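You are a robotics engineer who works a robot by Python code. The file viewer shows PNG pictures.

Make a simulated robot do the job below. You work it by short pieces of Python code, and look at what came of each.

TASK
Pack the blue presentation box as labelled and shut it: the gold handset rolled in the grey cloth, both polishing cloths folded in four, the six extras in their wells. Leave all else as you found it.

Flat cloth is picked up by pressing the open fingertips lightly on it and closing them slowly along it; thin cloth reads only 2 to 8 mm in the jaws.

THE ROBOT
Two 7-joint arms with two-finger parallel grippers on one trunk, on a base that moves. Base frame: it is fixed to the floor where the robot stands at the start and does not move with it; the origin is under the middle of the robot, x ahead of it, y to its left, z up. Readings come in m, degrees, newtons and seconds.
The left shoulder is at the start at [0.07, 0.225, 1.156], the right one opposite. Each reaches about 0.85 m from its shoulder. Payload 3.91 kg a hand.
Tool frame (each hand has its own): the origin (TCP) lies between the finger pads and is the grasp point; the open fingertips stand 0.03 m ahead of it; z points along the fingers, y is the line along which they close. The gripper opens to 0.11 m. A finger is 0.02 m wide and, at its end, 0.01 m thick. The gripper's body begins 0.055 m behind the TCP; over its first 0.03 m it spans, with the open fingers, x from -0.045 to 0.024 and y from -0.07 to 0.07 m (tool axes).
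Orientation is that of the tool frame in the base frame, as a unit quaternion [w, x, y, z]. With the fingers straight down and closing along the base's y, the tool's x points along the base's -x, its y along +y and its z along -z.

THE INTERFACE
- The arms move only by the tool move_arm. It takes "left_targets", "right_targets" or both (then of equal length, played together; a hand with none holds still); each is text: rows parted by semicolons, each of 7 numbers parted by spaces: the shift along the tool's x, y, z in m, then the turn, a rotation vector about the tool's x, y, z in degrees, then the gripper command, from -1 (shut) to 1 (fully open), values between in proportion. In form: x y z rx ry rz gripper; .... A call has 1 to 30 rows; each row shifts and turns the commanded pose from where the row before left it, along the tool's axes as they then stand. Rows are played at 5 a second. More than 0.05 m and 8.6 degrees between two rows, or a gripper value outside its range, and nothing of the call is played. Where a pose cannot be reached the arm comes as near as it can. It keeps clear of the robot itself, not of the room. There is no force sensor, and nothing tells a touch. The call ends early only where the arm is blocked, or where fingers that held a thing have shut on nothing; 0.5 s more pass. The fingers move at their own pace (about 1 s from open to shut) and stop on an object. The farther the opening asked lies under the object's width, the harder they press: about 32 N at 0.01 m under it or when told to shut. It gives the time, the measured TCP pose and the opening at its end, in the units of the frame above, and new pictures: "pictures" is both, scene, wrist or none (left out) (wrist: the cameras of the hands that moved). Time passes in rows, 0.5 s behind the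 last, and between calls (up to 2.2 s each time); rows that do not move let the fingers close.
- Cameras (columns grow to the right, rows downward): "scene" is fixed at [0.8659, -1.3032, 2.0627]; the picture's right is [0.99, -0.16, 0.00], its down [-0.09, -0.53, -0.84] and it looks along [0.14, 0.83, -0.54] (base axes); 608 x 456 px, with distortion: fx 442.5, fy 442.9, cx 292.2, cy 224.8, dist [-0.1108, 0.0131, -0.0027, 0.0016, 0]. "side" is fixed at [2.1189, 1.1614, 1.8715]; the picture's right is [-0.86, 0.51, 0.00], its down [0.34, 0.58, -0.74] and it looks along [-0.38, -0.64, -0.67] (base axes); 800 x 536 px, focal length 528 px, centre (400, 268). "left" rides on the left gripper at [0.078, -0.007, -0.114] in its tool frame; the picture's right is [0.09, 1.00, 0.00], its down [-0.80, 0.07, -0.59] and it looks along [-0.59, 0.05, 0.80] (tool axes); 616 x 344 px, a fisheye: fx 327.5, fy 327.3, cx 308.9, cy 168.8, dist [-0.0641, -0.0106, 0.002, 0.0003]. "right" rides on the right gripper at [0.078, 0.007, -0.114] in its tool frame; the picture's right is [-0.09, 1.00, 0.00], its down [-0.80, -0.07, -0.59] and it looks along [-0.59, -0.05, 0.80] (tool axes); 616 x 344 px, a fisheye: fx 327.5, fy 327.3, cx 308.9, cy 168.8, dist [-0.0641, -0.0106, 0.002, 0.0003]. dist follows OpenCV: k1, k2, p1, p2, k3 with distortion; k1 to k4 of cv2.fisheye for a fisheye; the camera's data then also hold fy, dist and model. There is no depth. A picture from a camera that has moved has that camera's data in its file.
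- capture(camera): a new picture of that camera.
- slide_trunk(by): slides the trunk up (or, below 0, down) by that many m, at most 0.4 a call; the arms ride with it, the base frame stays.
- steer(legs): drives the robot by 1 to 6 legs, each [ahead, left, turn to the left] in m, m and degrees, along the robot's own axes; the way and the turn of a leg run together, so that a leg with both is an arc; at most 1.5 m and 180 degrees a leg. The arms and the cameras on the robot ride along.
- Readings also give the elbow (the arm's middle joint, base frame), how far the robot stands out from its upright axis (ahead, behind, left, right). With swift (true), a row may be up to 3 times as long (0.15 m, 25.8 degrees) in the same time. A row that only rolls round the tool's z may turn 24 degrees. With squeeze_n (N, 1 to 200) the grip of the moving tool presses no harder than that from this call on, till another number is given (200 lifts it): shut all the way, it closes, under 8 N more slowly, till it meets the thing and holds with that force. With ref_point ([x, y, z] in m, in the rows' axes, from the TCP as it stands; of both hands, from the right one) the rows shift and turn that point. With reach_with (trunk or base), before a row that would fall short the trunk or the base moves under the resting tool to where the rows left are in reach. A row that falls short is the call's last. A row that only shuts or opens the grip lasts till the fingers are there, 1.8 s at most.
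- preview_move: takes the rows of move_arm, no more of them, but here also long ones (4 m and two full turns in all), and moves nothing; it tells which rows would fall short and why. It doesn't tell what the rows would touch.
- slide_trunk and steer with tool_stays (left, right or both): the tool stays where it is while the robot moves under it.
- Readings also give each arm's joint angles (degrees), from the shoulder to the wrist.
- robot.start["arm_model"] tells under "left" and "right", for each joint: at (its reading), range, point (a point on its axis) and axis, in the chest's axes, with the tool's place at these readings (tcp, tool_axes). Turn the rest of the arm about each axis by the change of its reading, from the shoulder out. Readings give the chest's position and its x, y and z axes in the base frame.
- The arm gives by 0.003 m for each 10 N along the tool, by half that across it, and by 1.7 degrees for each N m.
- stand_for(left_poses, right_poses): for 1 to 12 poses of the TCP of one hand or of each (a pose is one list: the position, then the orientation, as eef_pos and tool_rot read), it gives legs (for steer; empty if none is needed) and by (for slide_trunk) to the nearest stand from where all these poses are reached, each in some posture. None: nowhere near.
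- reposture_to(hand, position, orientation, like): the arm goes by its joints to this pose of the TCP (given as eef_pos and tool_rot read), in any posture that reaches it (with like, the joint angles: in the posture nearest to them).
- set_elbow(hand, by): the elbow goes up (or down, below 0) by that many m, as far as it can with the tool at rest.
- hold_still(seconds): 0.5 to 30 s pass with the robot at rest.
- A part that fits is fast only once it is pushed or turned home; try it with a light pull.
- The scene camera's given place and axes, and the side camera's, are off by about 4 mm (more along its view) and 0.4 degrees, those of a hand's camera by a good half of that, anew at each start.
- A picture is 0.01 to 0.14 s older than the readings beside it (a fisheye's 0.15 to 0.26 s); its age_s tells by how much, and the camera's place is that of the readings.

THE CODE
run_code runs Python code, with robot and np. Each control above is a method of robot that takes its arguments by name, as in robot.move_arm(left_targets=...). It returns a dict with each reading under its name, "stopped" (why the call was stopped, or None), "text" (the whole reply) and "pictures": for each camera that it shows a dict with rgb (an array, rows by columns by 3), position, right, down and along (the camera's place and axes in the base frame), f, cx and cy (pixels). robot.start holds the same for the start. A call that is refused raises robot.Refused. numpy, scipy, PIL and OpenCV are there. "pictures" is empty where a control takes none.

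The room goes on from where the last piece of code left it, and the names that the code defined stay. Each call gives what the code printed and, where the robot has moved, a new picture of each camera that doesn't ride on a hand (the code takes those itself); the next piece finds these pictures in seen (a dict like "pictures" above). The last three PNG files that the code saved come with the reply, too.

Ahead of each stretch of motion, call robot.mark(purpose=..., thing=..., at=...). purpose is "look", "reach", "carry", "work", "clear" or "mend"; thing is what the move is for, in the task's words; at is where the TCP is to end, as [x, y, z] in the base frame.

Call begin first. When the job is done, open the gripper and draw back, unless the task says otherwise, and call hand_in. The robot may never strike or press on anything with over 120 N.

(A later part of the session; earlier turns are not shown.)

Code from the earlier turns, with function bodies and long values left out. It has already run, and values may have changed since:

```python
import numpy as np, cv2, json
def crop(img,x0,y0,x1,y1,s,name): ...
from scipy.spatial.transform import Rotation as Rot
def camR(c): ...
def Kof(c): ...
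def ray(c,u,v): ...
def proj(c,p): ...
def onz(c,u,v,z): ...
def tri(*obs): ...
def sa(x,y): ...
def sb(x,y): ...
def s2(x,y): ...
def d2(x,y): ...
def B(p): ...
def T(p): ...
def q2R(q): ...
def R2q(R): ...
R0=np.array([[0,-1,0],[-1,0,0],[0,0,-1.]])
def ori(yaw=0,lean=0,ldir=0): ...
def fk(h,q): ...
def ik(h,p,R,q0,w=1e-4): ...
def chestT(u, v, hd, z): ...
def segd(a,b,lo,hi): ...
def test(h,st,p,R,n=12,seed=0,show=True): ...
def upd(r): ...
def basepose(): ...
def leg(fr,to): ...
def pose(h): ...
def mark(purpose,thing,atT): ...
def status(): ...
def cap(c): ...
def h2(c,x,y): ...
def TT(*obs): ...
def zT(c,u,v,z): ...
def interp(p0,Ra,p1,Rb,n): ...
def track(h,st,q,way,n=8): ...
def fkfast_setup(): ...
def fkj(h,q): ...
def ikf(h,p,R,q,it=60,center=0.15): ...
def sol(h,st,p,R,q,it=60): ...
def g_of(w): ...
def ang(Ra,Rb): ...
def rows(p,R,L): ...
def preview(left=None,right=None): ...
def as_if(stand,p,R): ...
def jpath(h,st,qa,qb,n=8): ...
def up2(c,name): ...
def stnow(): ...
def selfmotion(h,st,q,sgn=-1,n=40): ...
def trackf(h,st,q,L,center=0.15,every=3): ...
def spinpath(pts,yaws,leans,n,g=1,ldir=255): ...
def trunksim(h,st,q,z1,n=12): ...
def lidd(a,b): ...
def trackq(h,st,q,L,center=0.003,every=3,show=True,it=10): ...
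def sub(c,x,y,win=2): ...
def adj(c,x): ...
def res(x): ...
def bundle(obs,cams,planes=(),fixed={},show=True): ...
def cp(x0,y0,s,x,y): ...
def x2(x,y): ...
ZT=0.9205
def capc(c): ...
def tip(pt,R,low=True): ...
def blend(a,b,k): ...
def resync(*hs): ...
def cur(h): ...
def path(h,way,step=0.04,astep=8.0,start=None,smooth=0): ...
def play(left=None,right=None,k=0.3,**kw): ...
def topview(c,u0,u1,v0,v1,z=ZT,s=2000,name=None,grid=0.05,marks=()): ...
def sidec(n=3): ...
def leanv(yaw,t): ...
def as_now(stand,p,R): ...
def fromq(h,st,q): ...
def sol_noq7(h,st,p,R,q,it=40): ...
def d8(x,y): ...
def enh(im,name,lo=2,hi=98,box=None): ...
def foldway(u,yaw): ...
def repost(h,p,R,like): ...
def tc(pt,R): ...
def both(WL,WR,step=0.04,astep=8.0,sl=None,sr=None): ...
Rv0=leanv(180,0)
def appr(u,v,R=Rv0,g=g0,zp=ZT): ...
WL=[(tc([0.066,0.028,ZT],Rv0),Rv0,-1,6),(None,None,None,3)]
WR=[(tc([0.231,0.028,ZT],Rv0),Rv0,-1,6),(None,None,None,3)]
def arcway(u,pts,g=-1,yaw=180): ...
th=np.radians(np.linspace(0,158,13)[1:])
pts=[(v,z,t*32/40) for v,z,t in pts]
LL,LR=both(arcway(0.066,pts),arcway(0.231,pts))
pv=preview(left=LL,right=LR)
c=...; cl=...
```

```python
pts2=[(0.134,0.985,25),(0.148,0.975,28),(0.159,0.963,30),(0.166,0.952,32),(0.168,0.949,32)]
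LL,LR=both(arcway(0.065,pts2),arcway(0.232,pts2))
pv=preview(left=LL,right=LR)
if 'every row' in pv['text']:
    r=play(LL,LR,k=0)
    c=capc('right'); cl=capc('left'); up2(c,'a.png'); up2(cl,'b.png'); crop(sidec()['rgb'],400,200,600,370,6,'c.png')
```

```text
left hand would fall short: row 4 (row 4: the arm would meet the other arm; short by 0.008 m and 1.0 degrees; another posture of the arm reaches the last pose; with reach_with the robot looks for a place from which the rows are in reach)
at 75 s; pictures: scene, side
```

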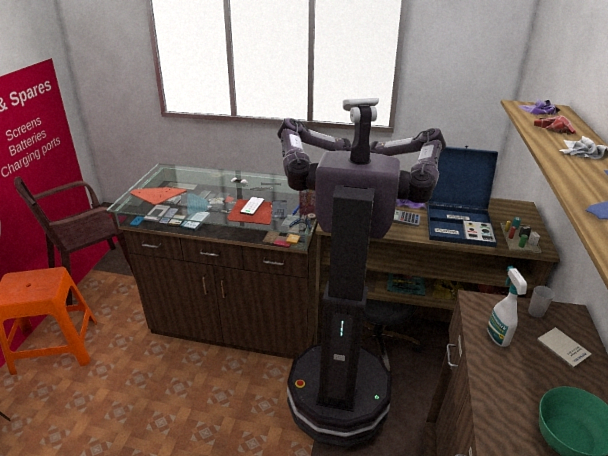

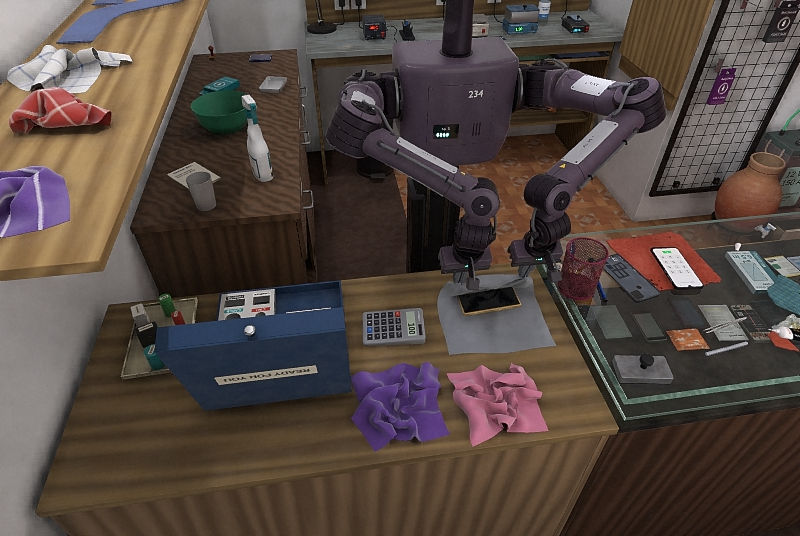

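```python
def lean2(yaw,tv,tu):
    """wrist leans tv deg toward +v and tu deg toward +u"""
    a=np.array([np.tan(np.radians(tu)),np.tan(np.radians(tv))]); n=np.linalg.norm(a)
    Rz=Rot.from_euler('z',yaw,degrees=True).as_matrix()@R0
    return Rot.from_euler('x',-tv,degrees=True).as_matrix()@Rot.from_euler('y',tu,degrees=True).as_matrix()@Rz
def arcway(u,pts,g=-1,yaw=180,tu=0):
    W=[]
    for i,(v,z,t) in enumerate(pts):
        R=lean2(yaw,t,tu[i] if hasattr(tu,'__len__') else tu); W.append((tc([u,v,z],R),R,g,1))
    return W
pts2=[(0.134,0.985,24),(0.148,0.975,26),(0.159,0.963,28),(0.166,0.952,29),(0.168,0.949,29)]
LL,LR=both(arcway(0.065,pts2),arcway(0.232,pts2,tu=[3,6,8,10,10]))
pv=preview(left=LL,right=LR)
if 'every row' in pv['text']:
    r=play(LL,LR,k=0)
    c=capc('right'); cl=capc('left'); up2(c,'a.png'); up2(cl,'b.png'); crop(sidec()['rgb'],400,200,600,370,6,'c.png')
```

```text
every row is in reach
left at [0.0655 0.1827 0.9747] err [ 0.0005  0.0002 -0.0005] 0.3deg w 0.002 q [ 100    7 -134   66  -72   50  -38] elb [-0.06  0.07  1.35]
right at [0.2373 0.1819 0.9746] err [ 0.0001 -0.0005 -0.0002] 0.2deg w 0.002 q [  97    8 -125   66  -67   49  -30] elb [0.44 0.07 1.34]
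at 77 s; pictures: scene, side, a.png, b.png, c.png
```

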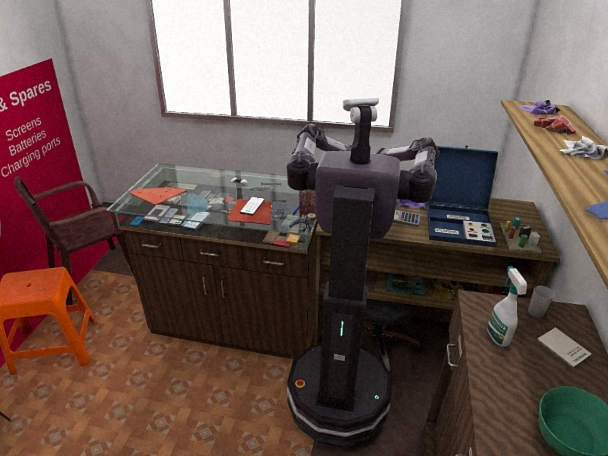

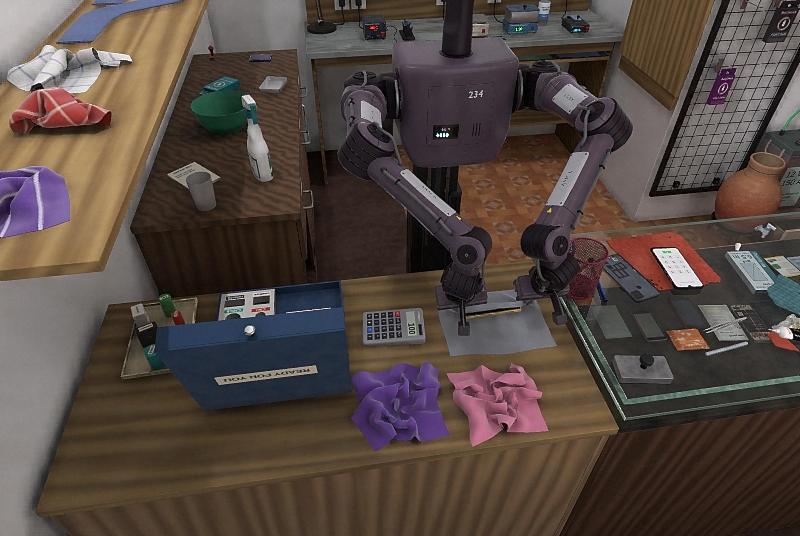

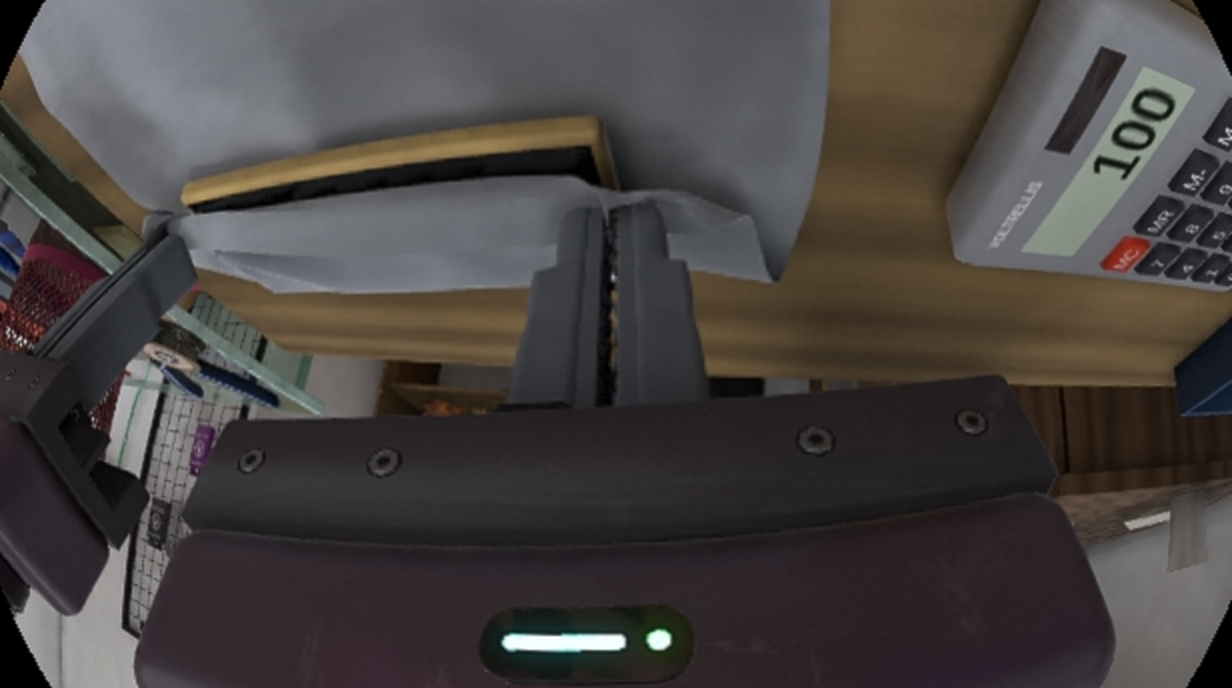

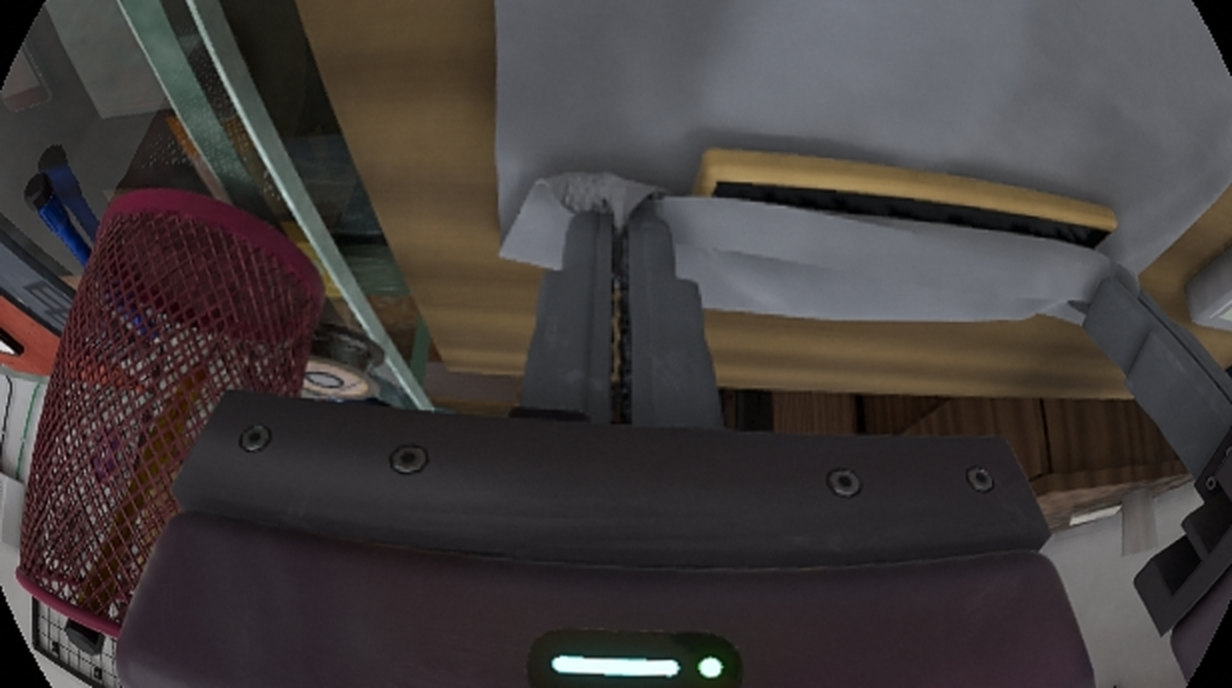

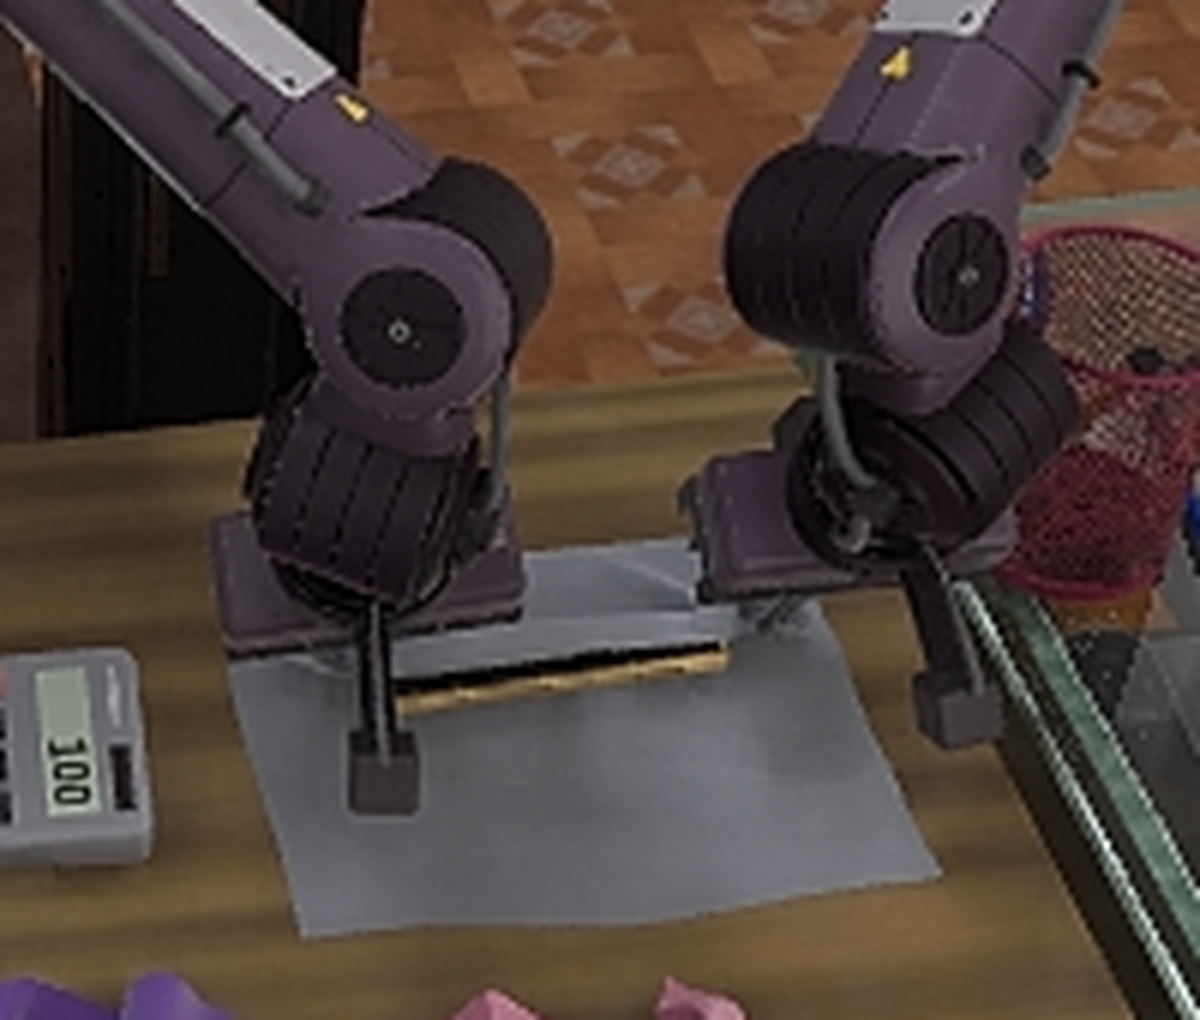

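```python
pts3=[(0.170,0.942,28)]
WL=arcway(0.064,pts3)+[(None,None,g_of(0.03),1),(None,None,None,1)]; WR=arcway(0.233,pts3,tu=10)+[(None,None,g_of(0.03),1),(None,None,None,1)]
LL,LR=both(WL,WR)
pv=preview(left=LL,right=LR)
if 'every row' in pv['text']:
    r=play(LL,LR,k=0)
    mark('reach','grey cloth',[0.235,0.28,0.95])
    g1=g_of(0.036)
    Rl1=lean2(180,20,0); Rr1=lean2(172,20,10)
    WL=[(tc([0.064,0.185,0.975],Rl1),Rl1,g1),(tc([0.068,0.225,0.99],lean2(160,5,0)),lean2(160,5,0),g1)]
    WR=[(tc([0.236,0.185,0.975],Rr1),Rr1,g1),(tc([0.255,0.225,0.99],lean2(150,5,5)),lean2(150,5,5),g1)]
    LL,LR=both(WL,WR); pv=preview(left=LL,right=LR)
    if 'every row' in pv['text']: r=play(LL,LR,k=0.3)
    c=capc('right'); cl=capc('left'); up2(c,'a.png'); up2(cl,'b.png'); crop(sidec()['rgb'],400,200,600,370,6,'c.png')
```

```text
every row is in reach
left at [0.064  0.1841 0.9677] err [-0.     -0.     -0.0008] 0.3deg w 0.03 q [ 100    7 -134   67  -71   48  -38] elb [-0.06  0.07  1.35]
right at [0.2383 0.1845 0.9674] err [ 0.0001  0.0006 -0.0007] 0.3deg w 0.0296 q [  96    9 -125   66  -66   48  -30] elb [0.44 0.07 1.33]
every row is in reach
left at [0.0675 0.2269 1.0189] err [-0.0005 -0.0008 -0.001 ] 0.2deg w 0.0359 q [ 109   18 -126   85  -64   25  -45] elb [-0.12  0.05  1.4 ]
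right at [0.2574 0.2275 1.0197] err [-0.0002 -0.0001 -0.0001] 0.3deg w 0.0359 q [ 102   19 -115   82  -68   21    4] elb [0.49 0.06 1.37]
at 81 s; pictures: scene, side, a.png, b.png, c.png
```

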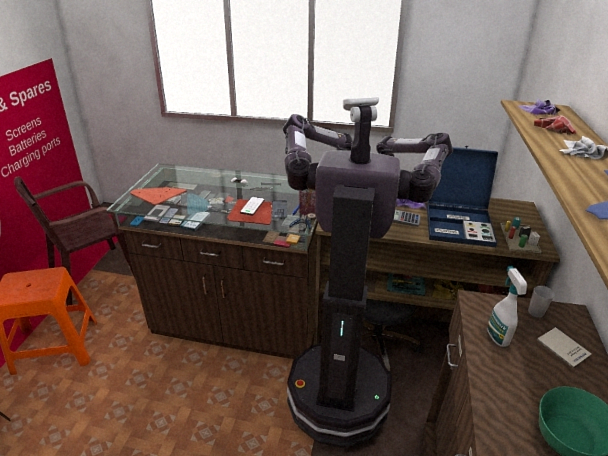

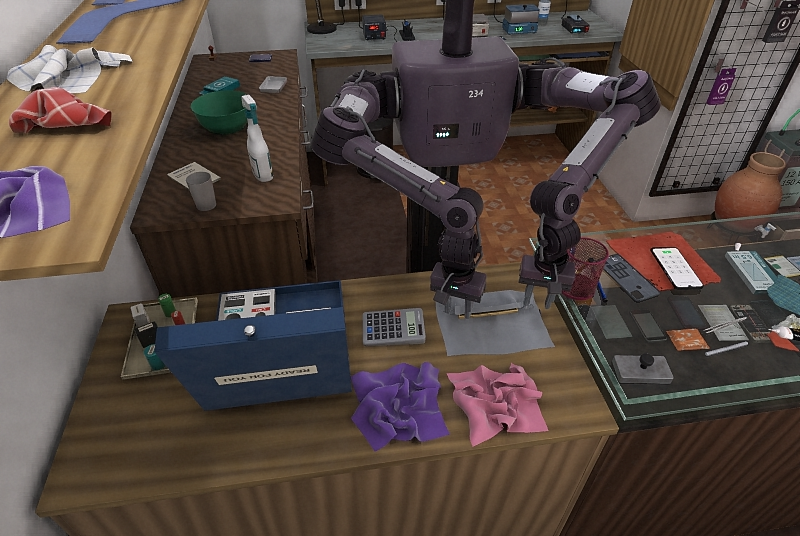

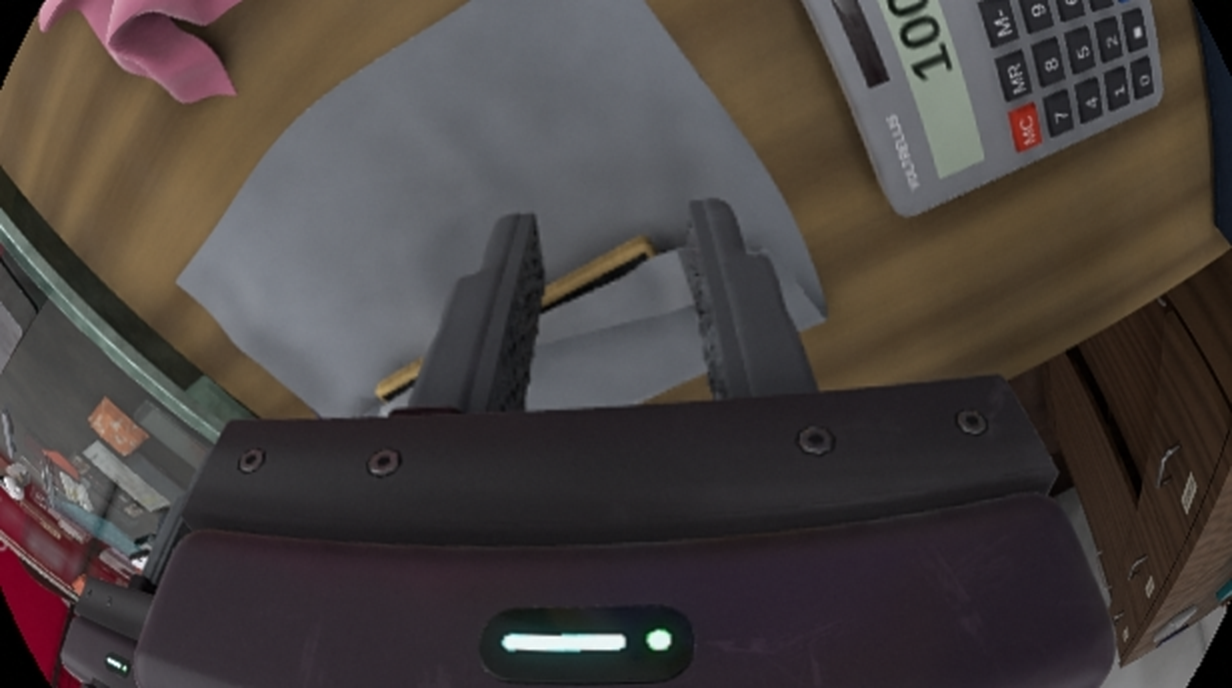

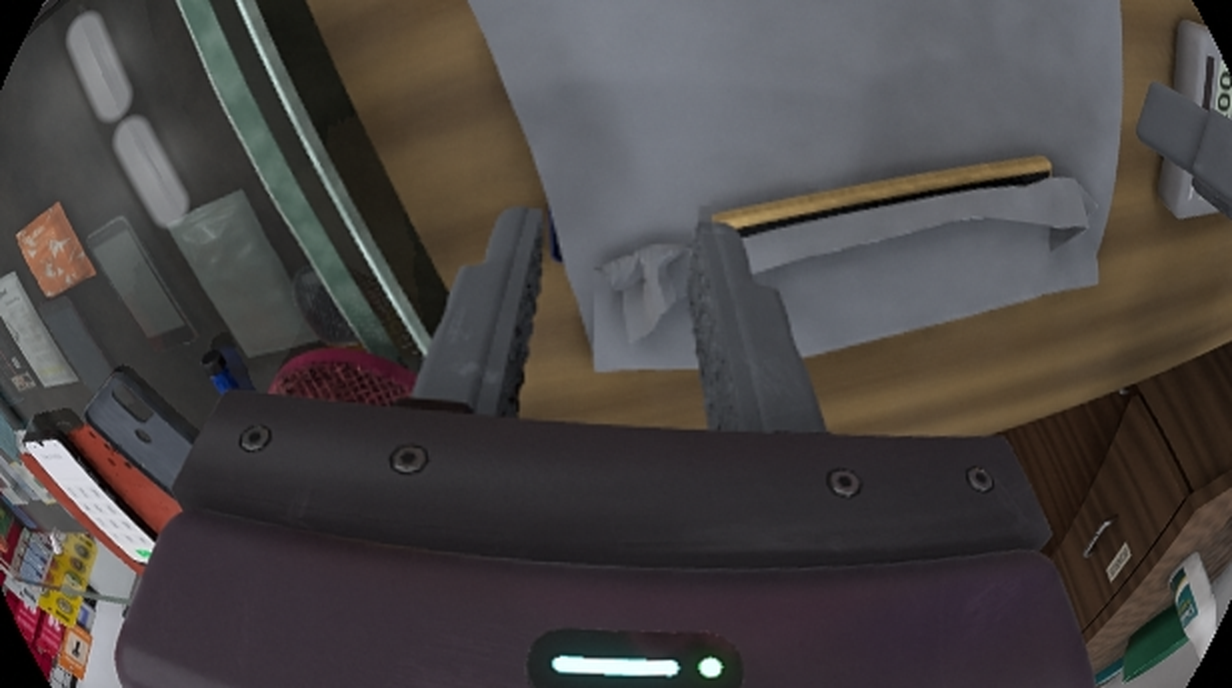

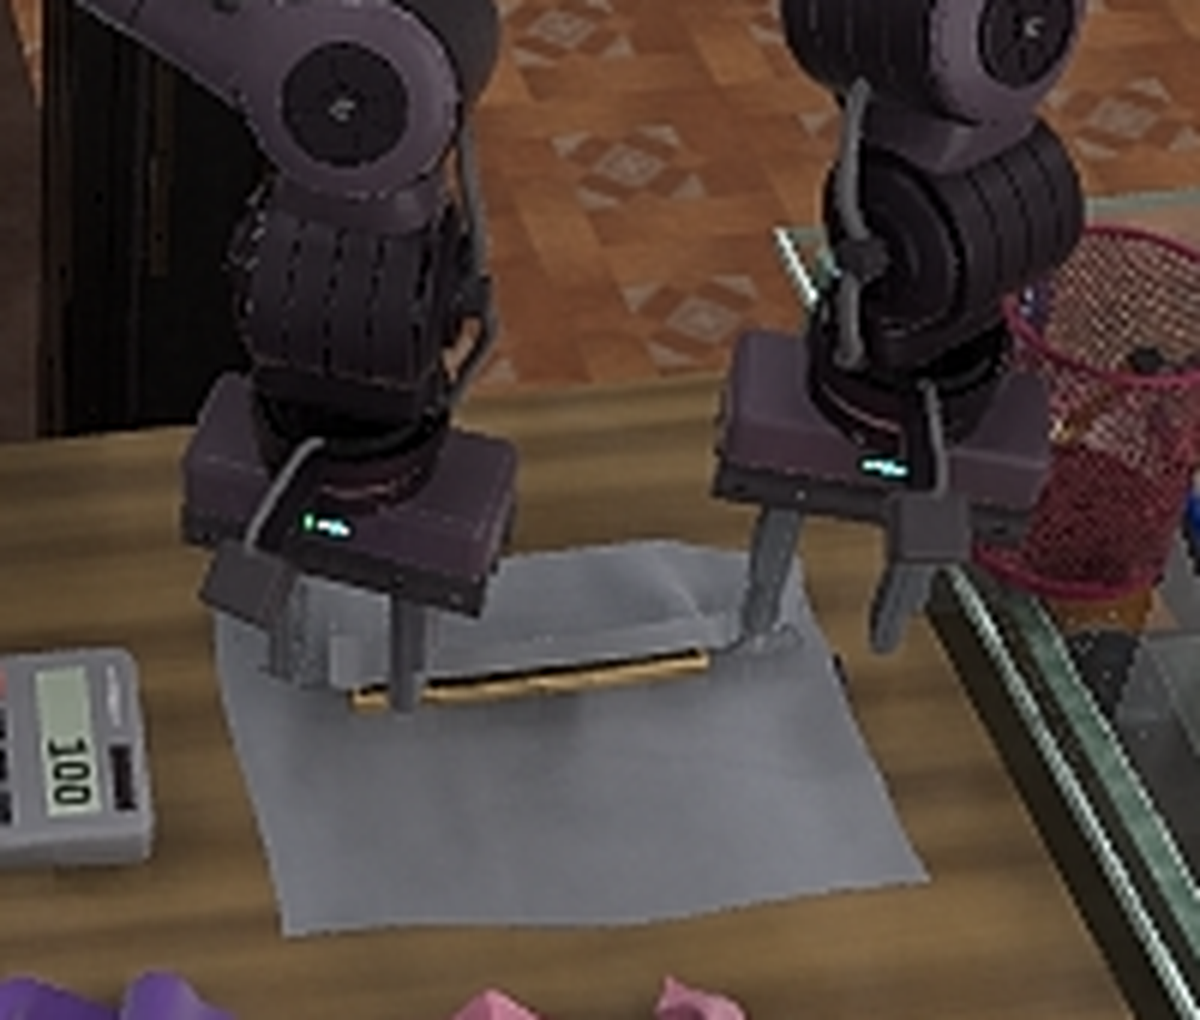

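```python
Dc=sidec()
crop(cl['rgb'],230,60,350,200,8,'a.png')
print(TT(h2(cl,556,240),(Dc,*cp(400,200,6,840,670))))
topview(cl,-0.05,0.35,0.05,0.36,z=0.924,s=3000,name='b.png'); topview(Dc,-0.05,0.35,0.05,0.36,z=0.924,s=3000,name='c.png')
```

```text
(array([0.0375, 0.192 , 0.9261]), [0.0026, 0.0026])
at 81 s; pictures: a.png, b.png, c.png
```

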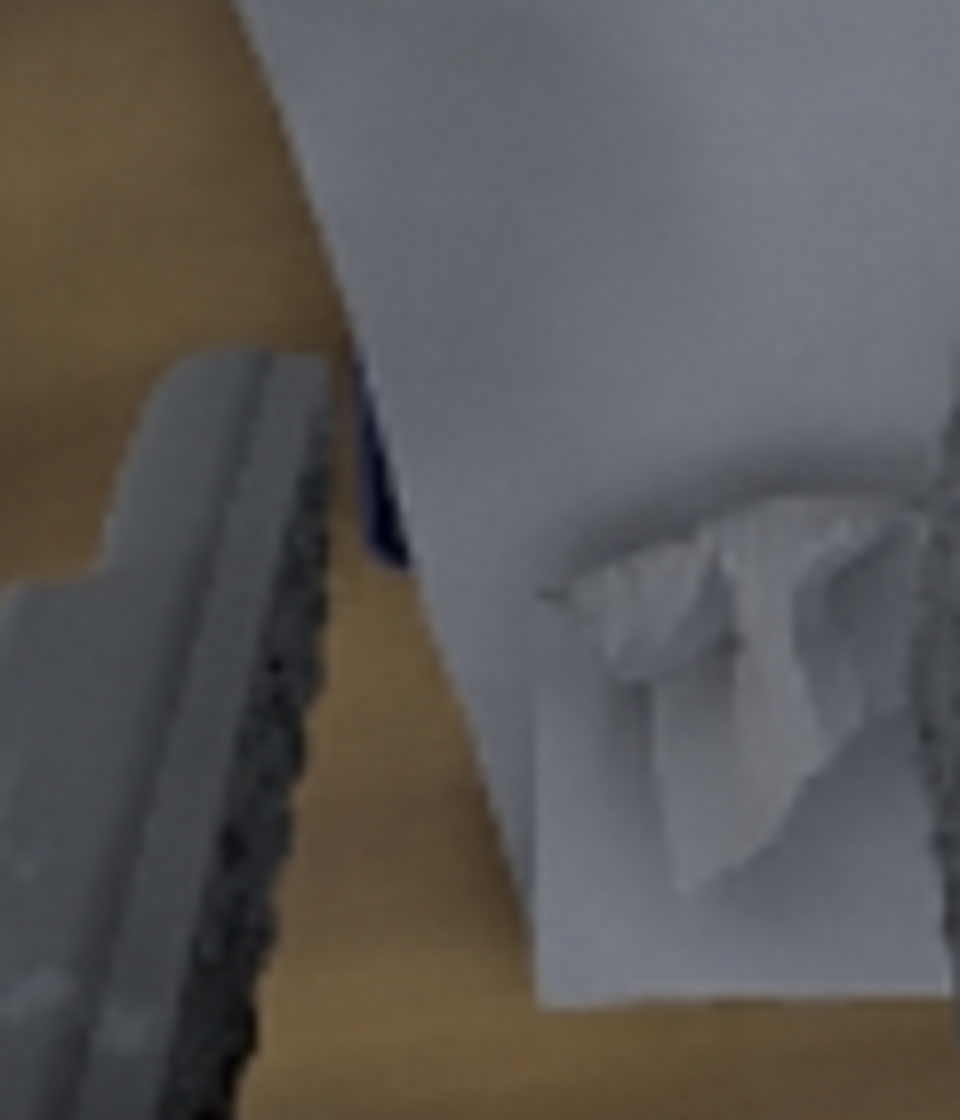

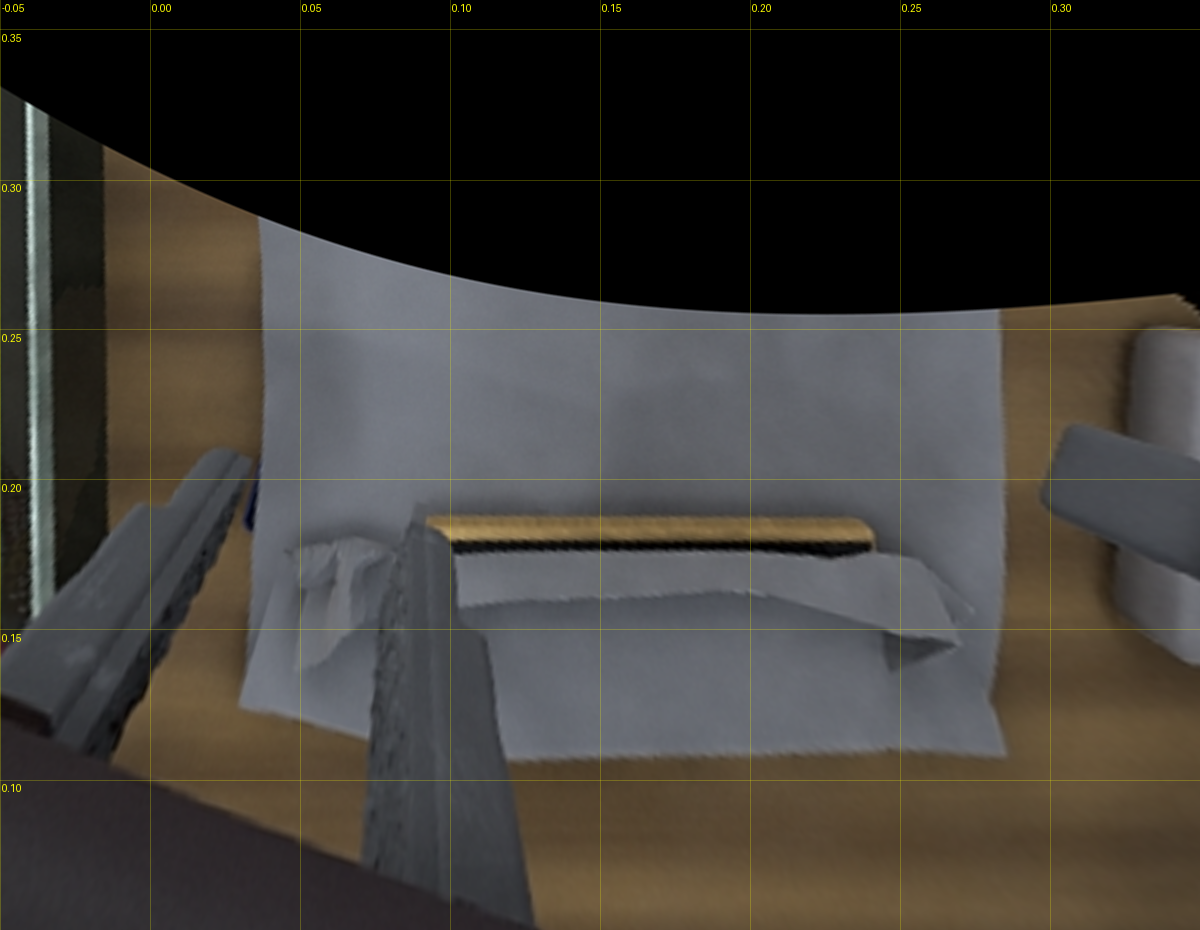

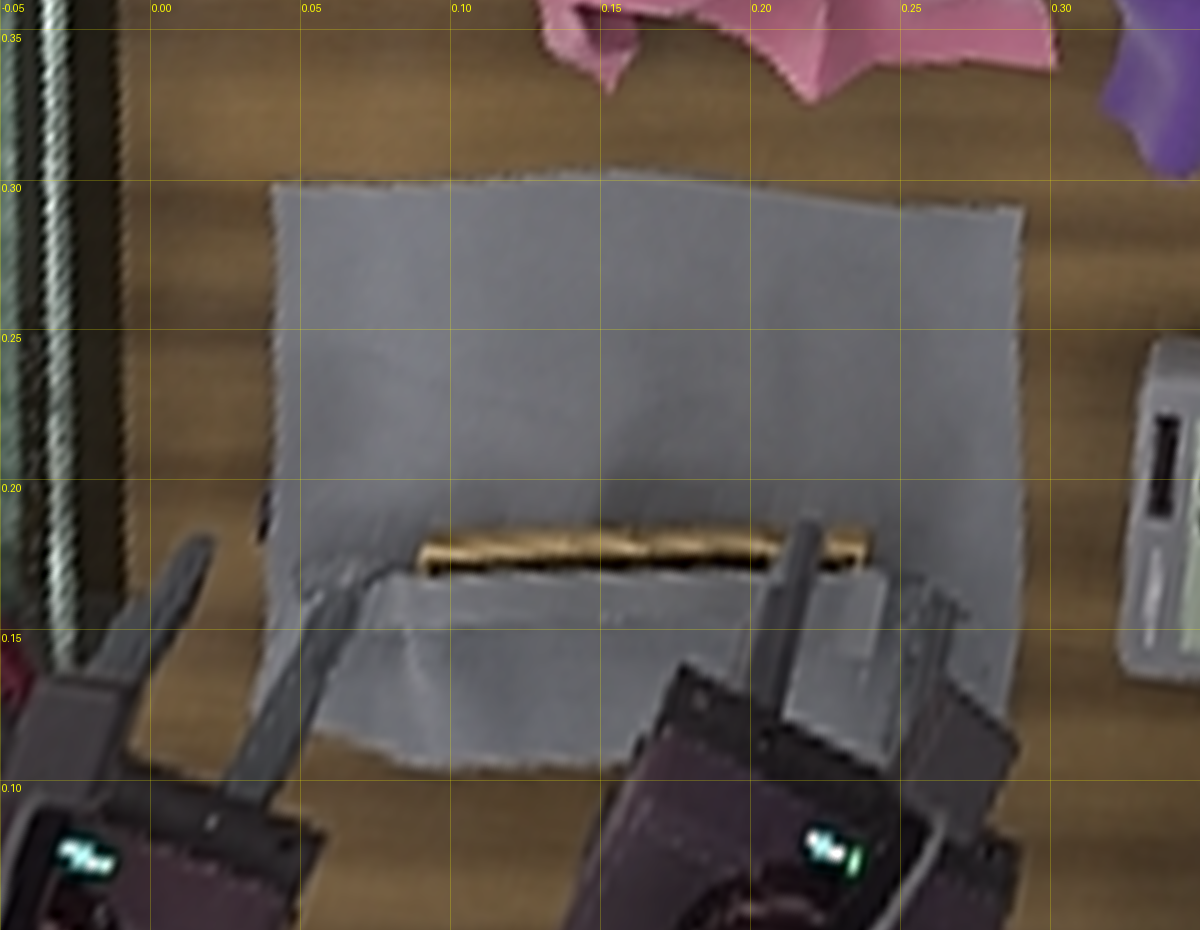

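```python
Rl=lean2(90,0,0); Rr_=lean2(90,0,6); g1=g_of(0.032)
pl=[0.085,0.286]; pr=[0.255,0.279]
WL=[(tc([pl[0]-0.008,pl[1]-0.005,0.965],Rl),Rl,g1),(tc([*pl,0.935],Rl),Rl,g1,1),(tc([*pl,ZT+0.0003],Rl),Rl,g1,2),(None,None,None,1)]
WR=[(tc([pr[0]+0.012,pr[1]-0.005,0.965],Rr_),Rr_,g1),(tc([*pr,0.935],Rr_),Rr_,g1,1),(tc([*pr,ZT+0.001],Rr_),Rr_,g1,2),(None,None,None,1)]
LL,LR=both(WL,WR); pv=preview(left=LL,right=LR)
if 'every row' in pv['text']:
    r=play(LL,LR,k=0)
    c=capc('right'); cl=capc('left'); up2(c,'a.png'); up2(cl,'b.png'); crop(sidec()['rgb'],400,220,600,390,6,'c.png')
```

```text
every row is in reach
left at [0.0847 0.2854 0.9511] err [-0.0003 -0.0006  0.0003] 0.3deg w 0.0328 q [  97    9 -127   65  -59   21 -121] elb [-0.07  0.07  1.34]
right at [0.2579 0.2788 0.9527] err [-0.0002 -0.0002  0.0014] 0.1deg w 0.0328 q [  89   15 -108   65  -67   10   52] elb [0.47 0.07 1.3 ]
at 84 s; pictures: scene, side, a.png, b.png, c.png
```

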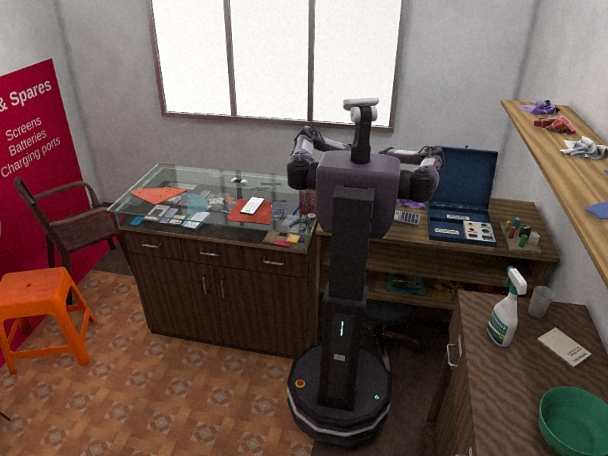

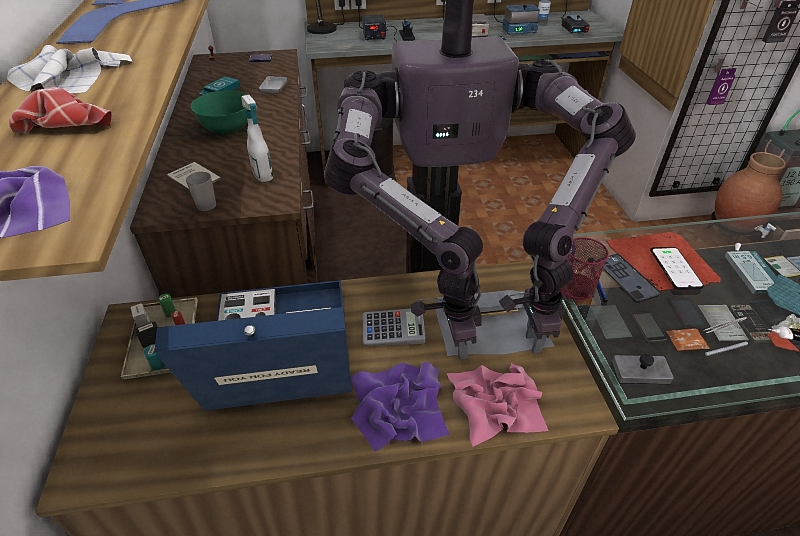

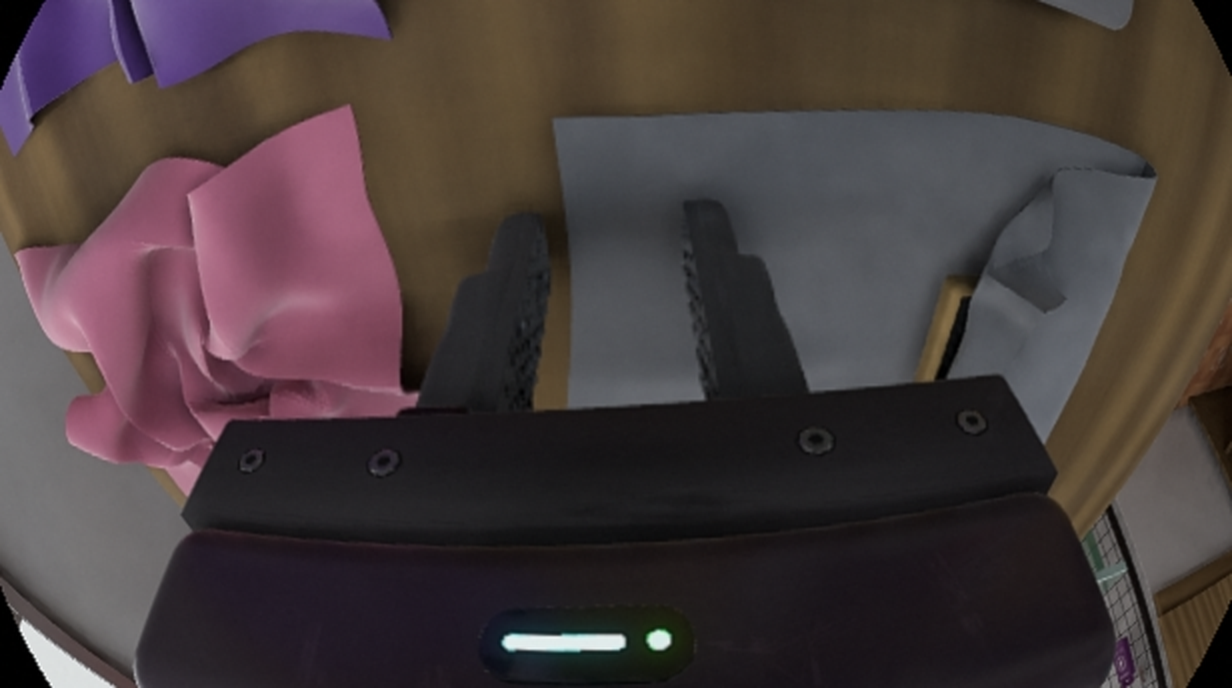

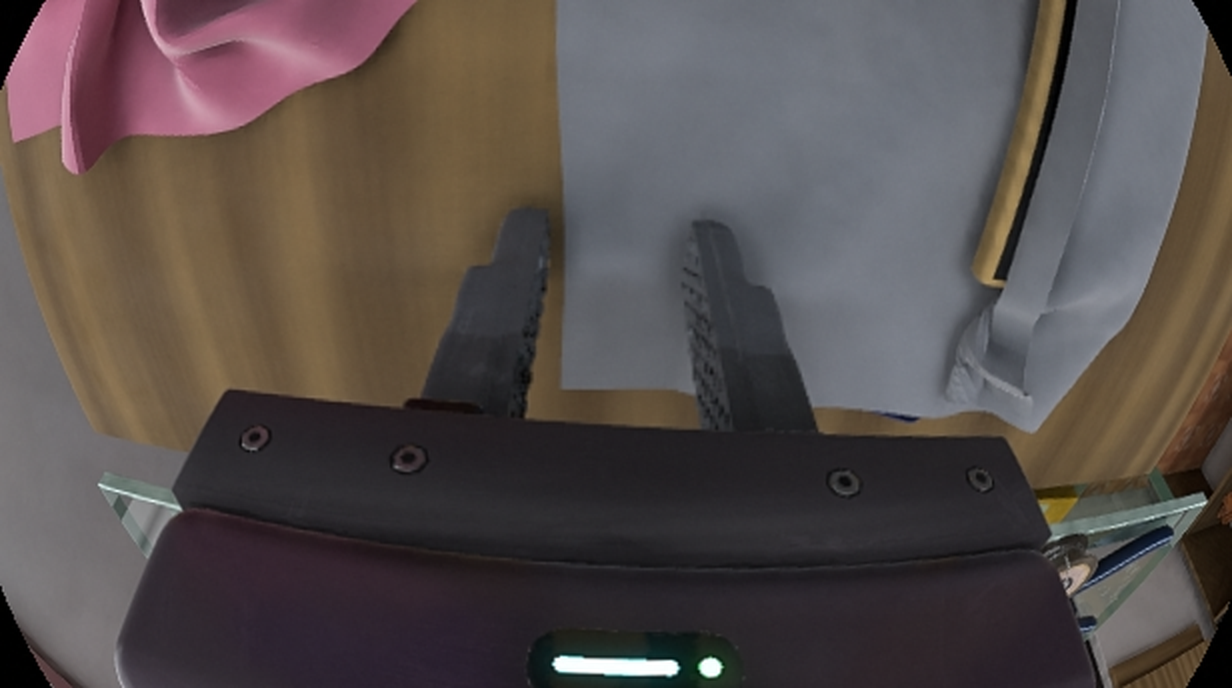

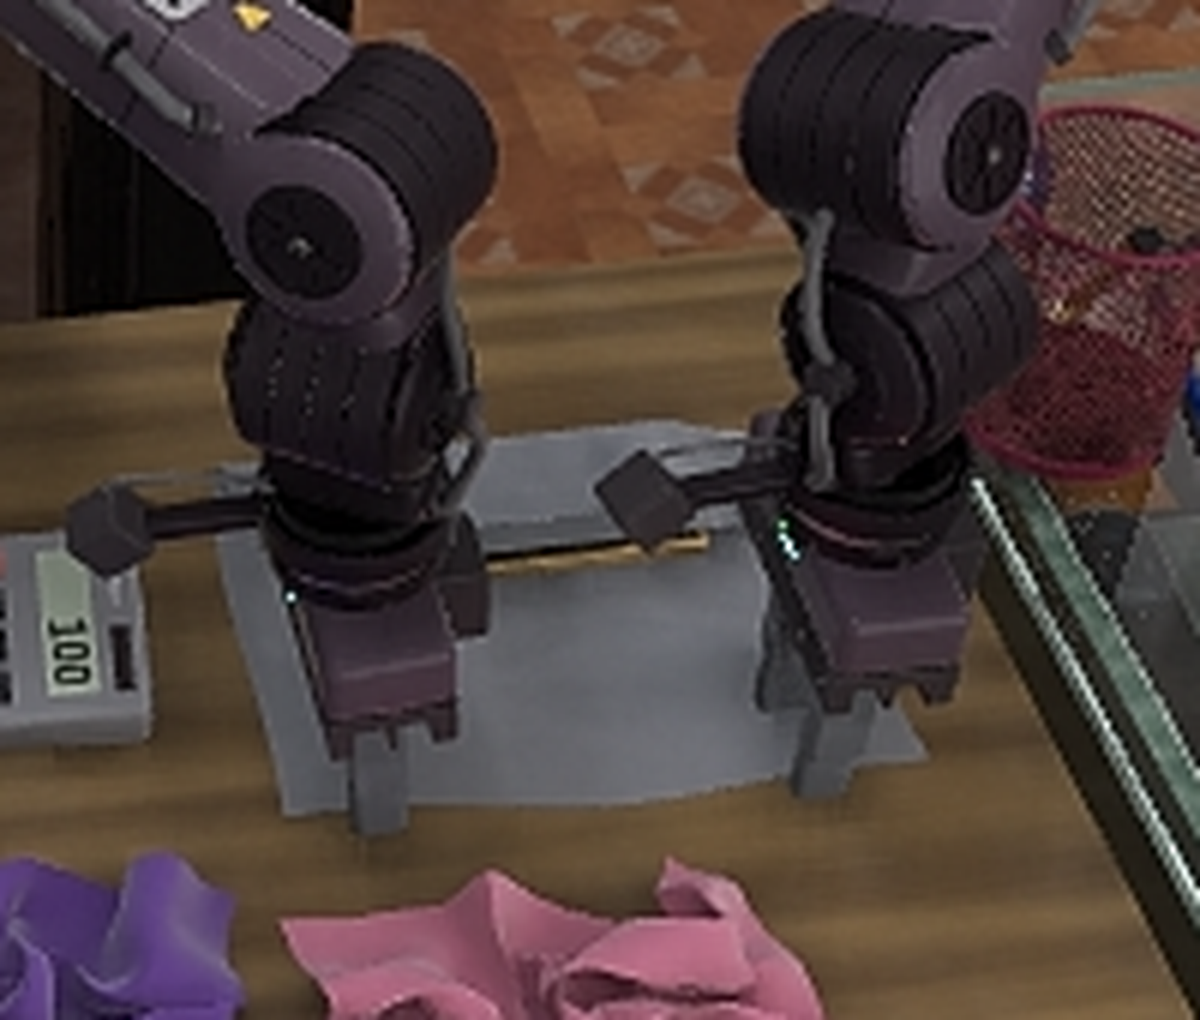

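```python
mark('work','grey cloth',[0.255,0.11,0.97])
WL=[(tc([pl[0],pl[1]-0.012,ZT+0.0003],Rl),Rl,-1,6),(None,None,None,3)]; WR=[(tc([pr[0],pr[1]-0.012,ZT+0.001],Rr_),Rr_,-1,6),(None,None,None,3)]
r=play(*both(WL,WR),k=0)
c=capc('right'); cl=capc('left'); up2(c,'a.png'); up2(cl,'b.png'); crop(sidec()['rgb'],400,220,600,390,6,'c.png')
```

```text
left at [0.0854 0.2736 0.9511] err [ 0.0004 -0.0004  0.0003] 0.4deg w 0.002 q [  98   11 -126   69  -59   19 -120] elb [-0.08  0.07  1.34]
right at [0.2578 0.2678 0.9527] err [-0.0004  0.0008  0.0014] 0.1deg w 0.002 q [  89   17 -108   69  -67    8   54] elb [0.48 0.07 1.3 ]
at 85 s; pictures: scene, side, a.png, b.png, c.png
```

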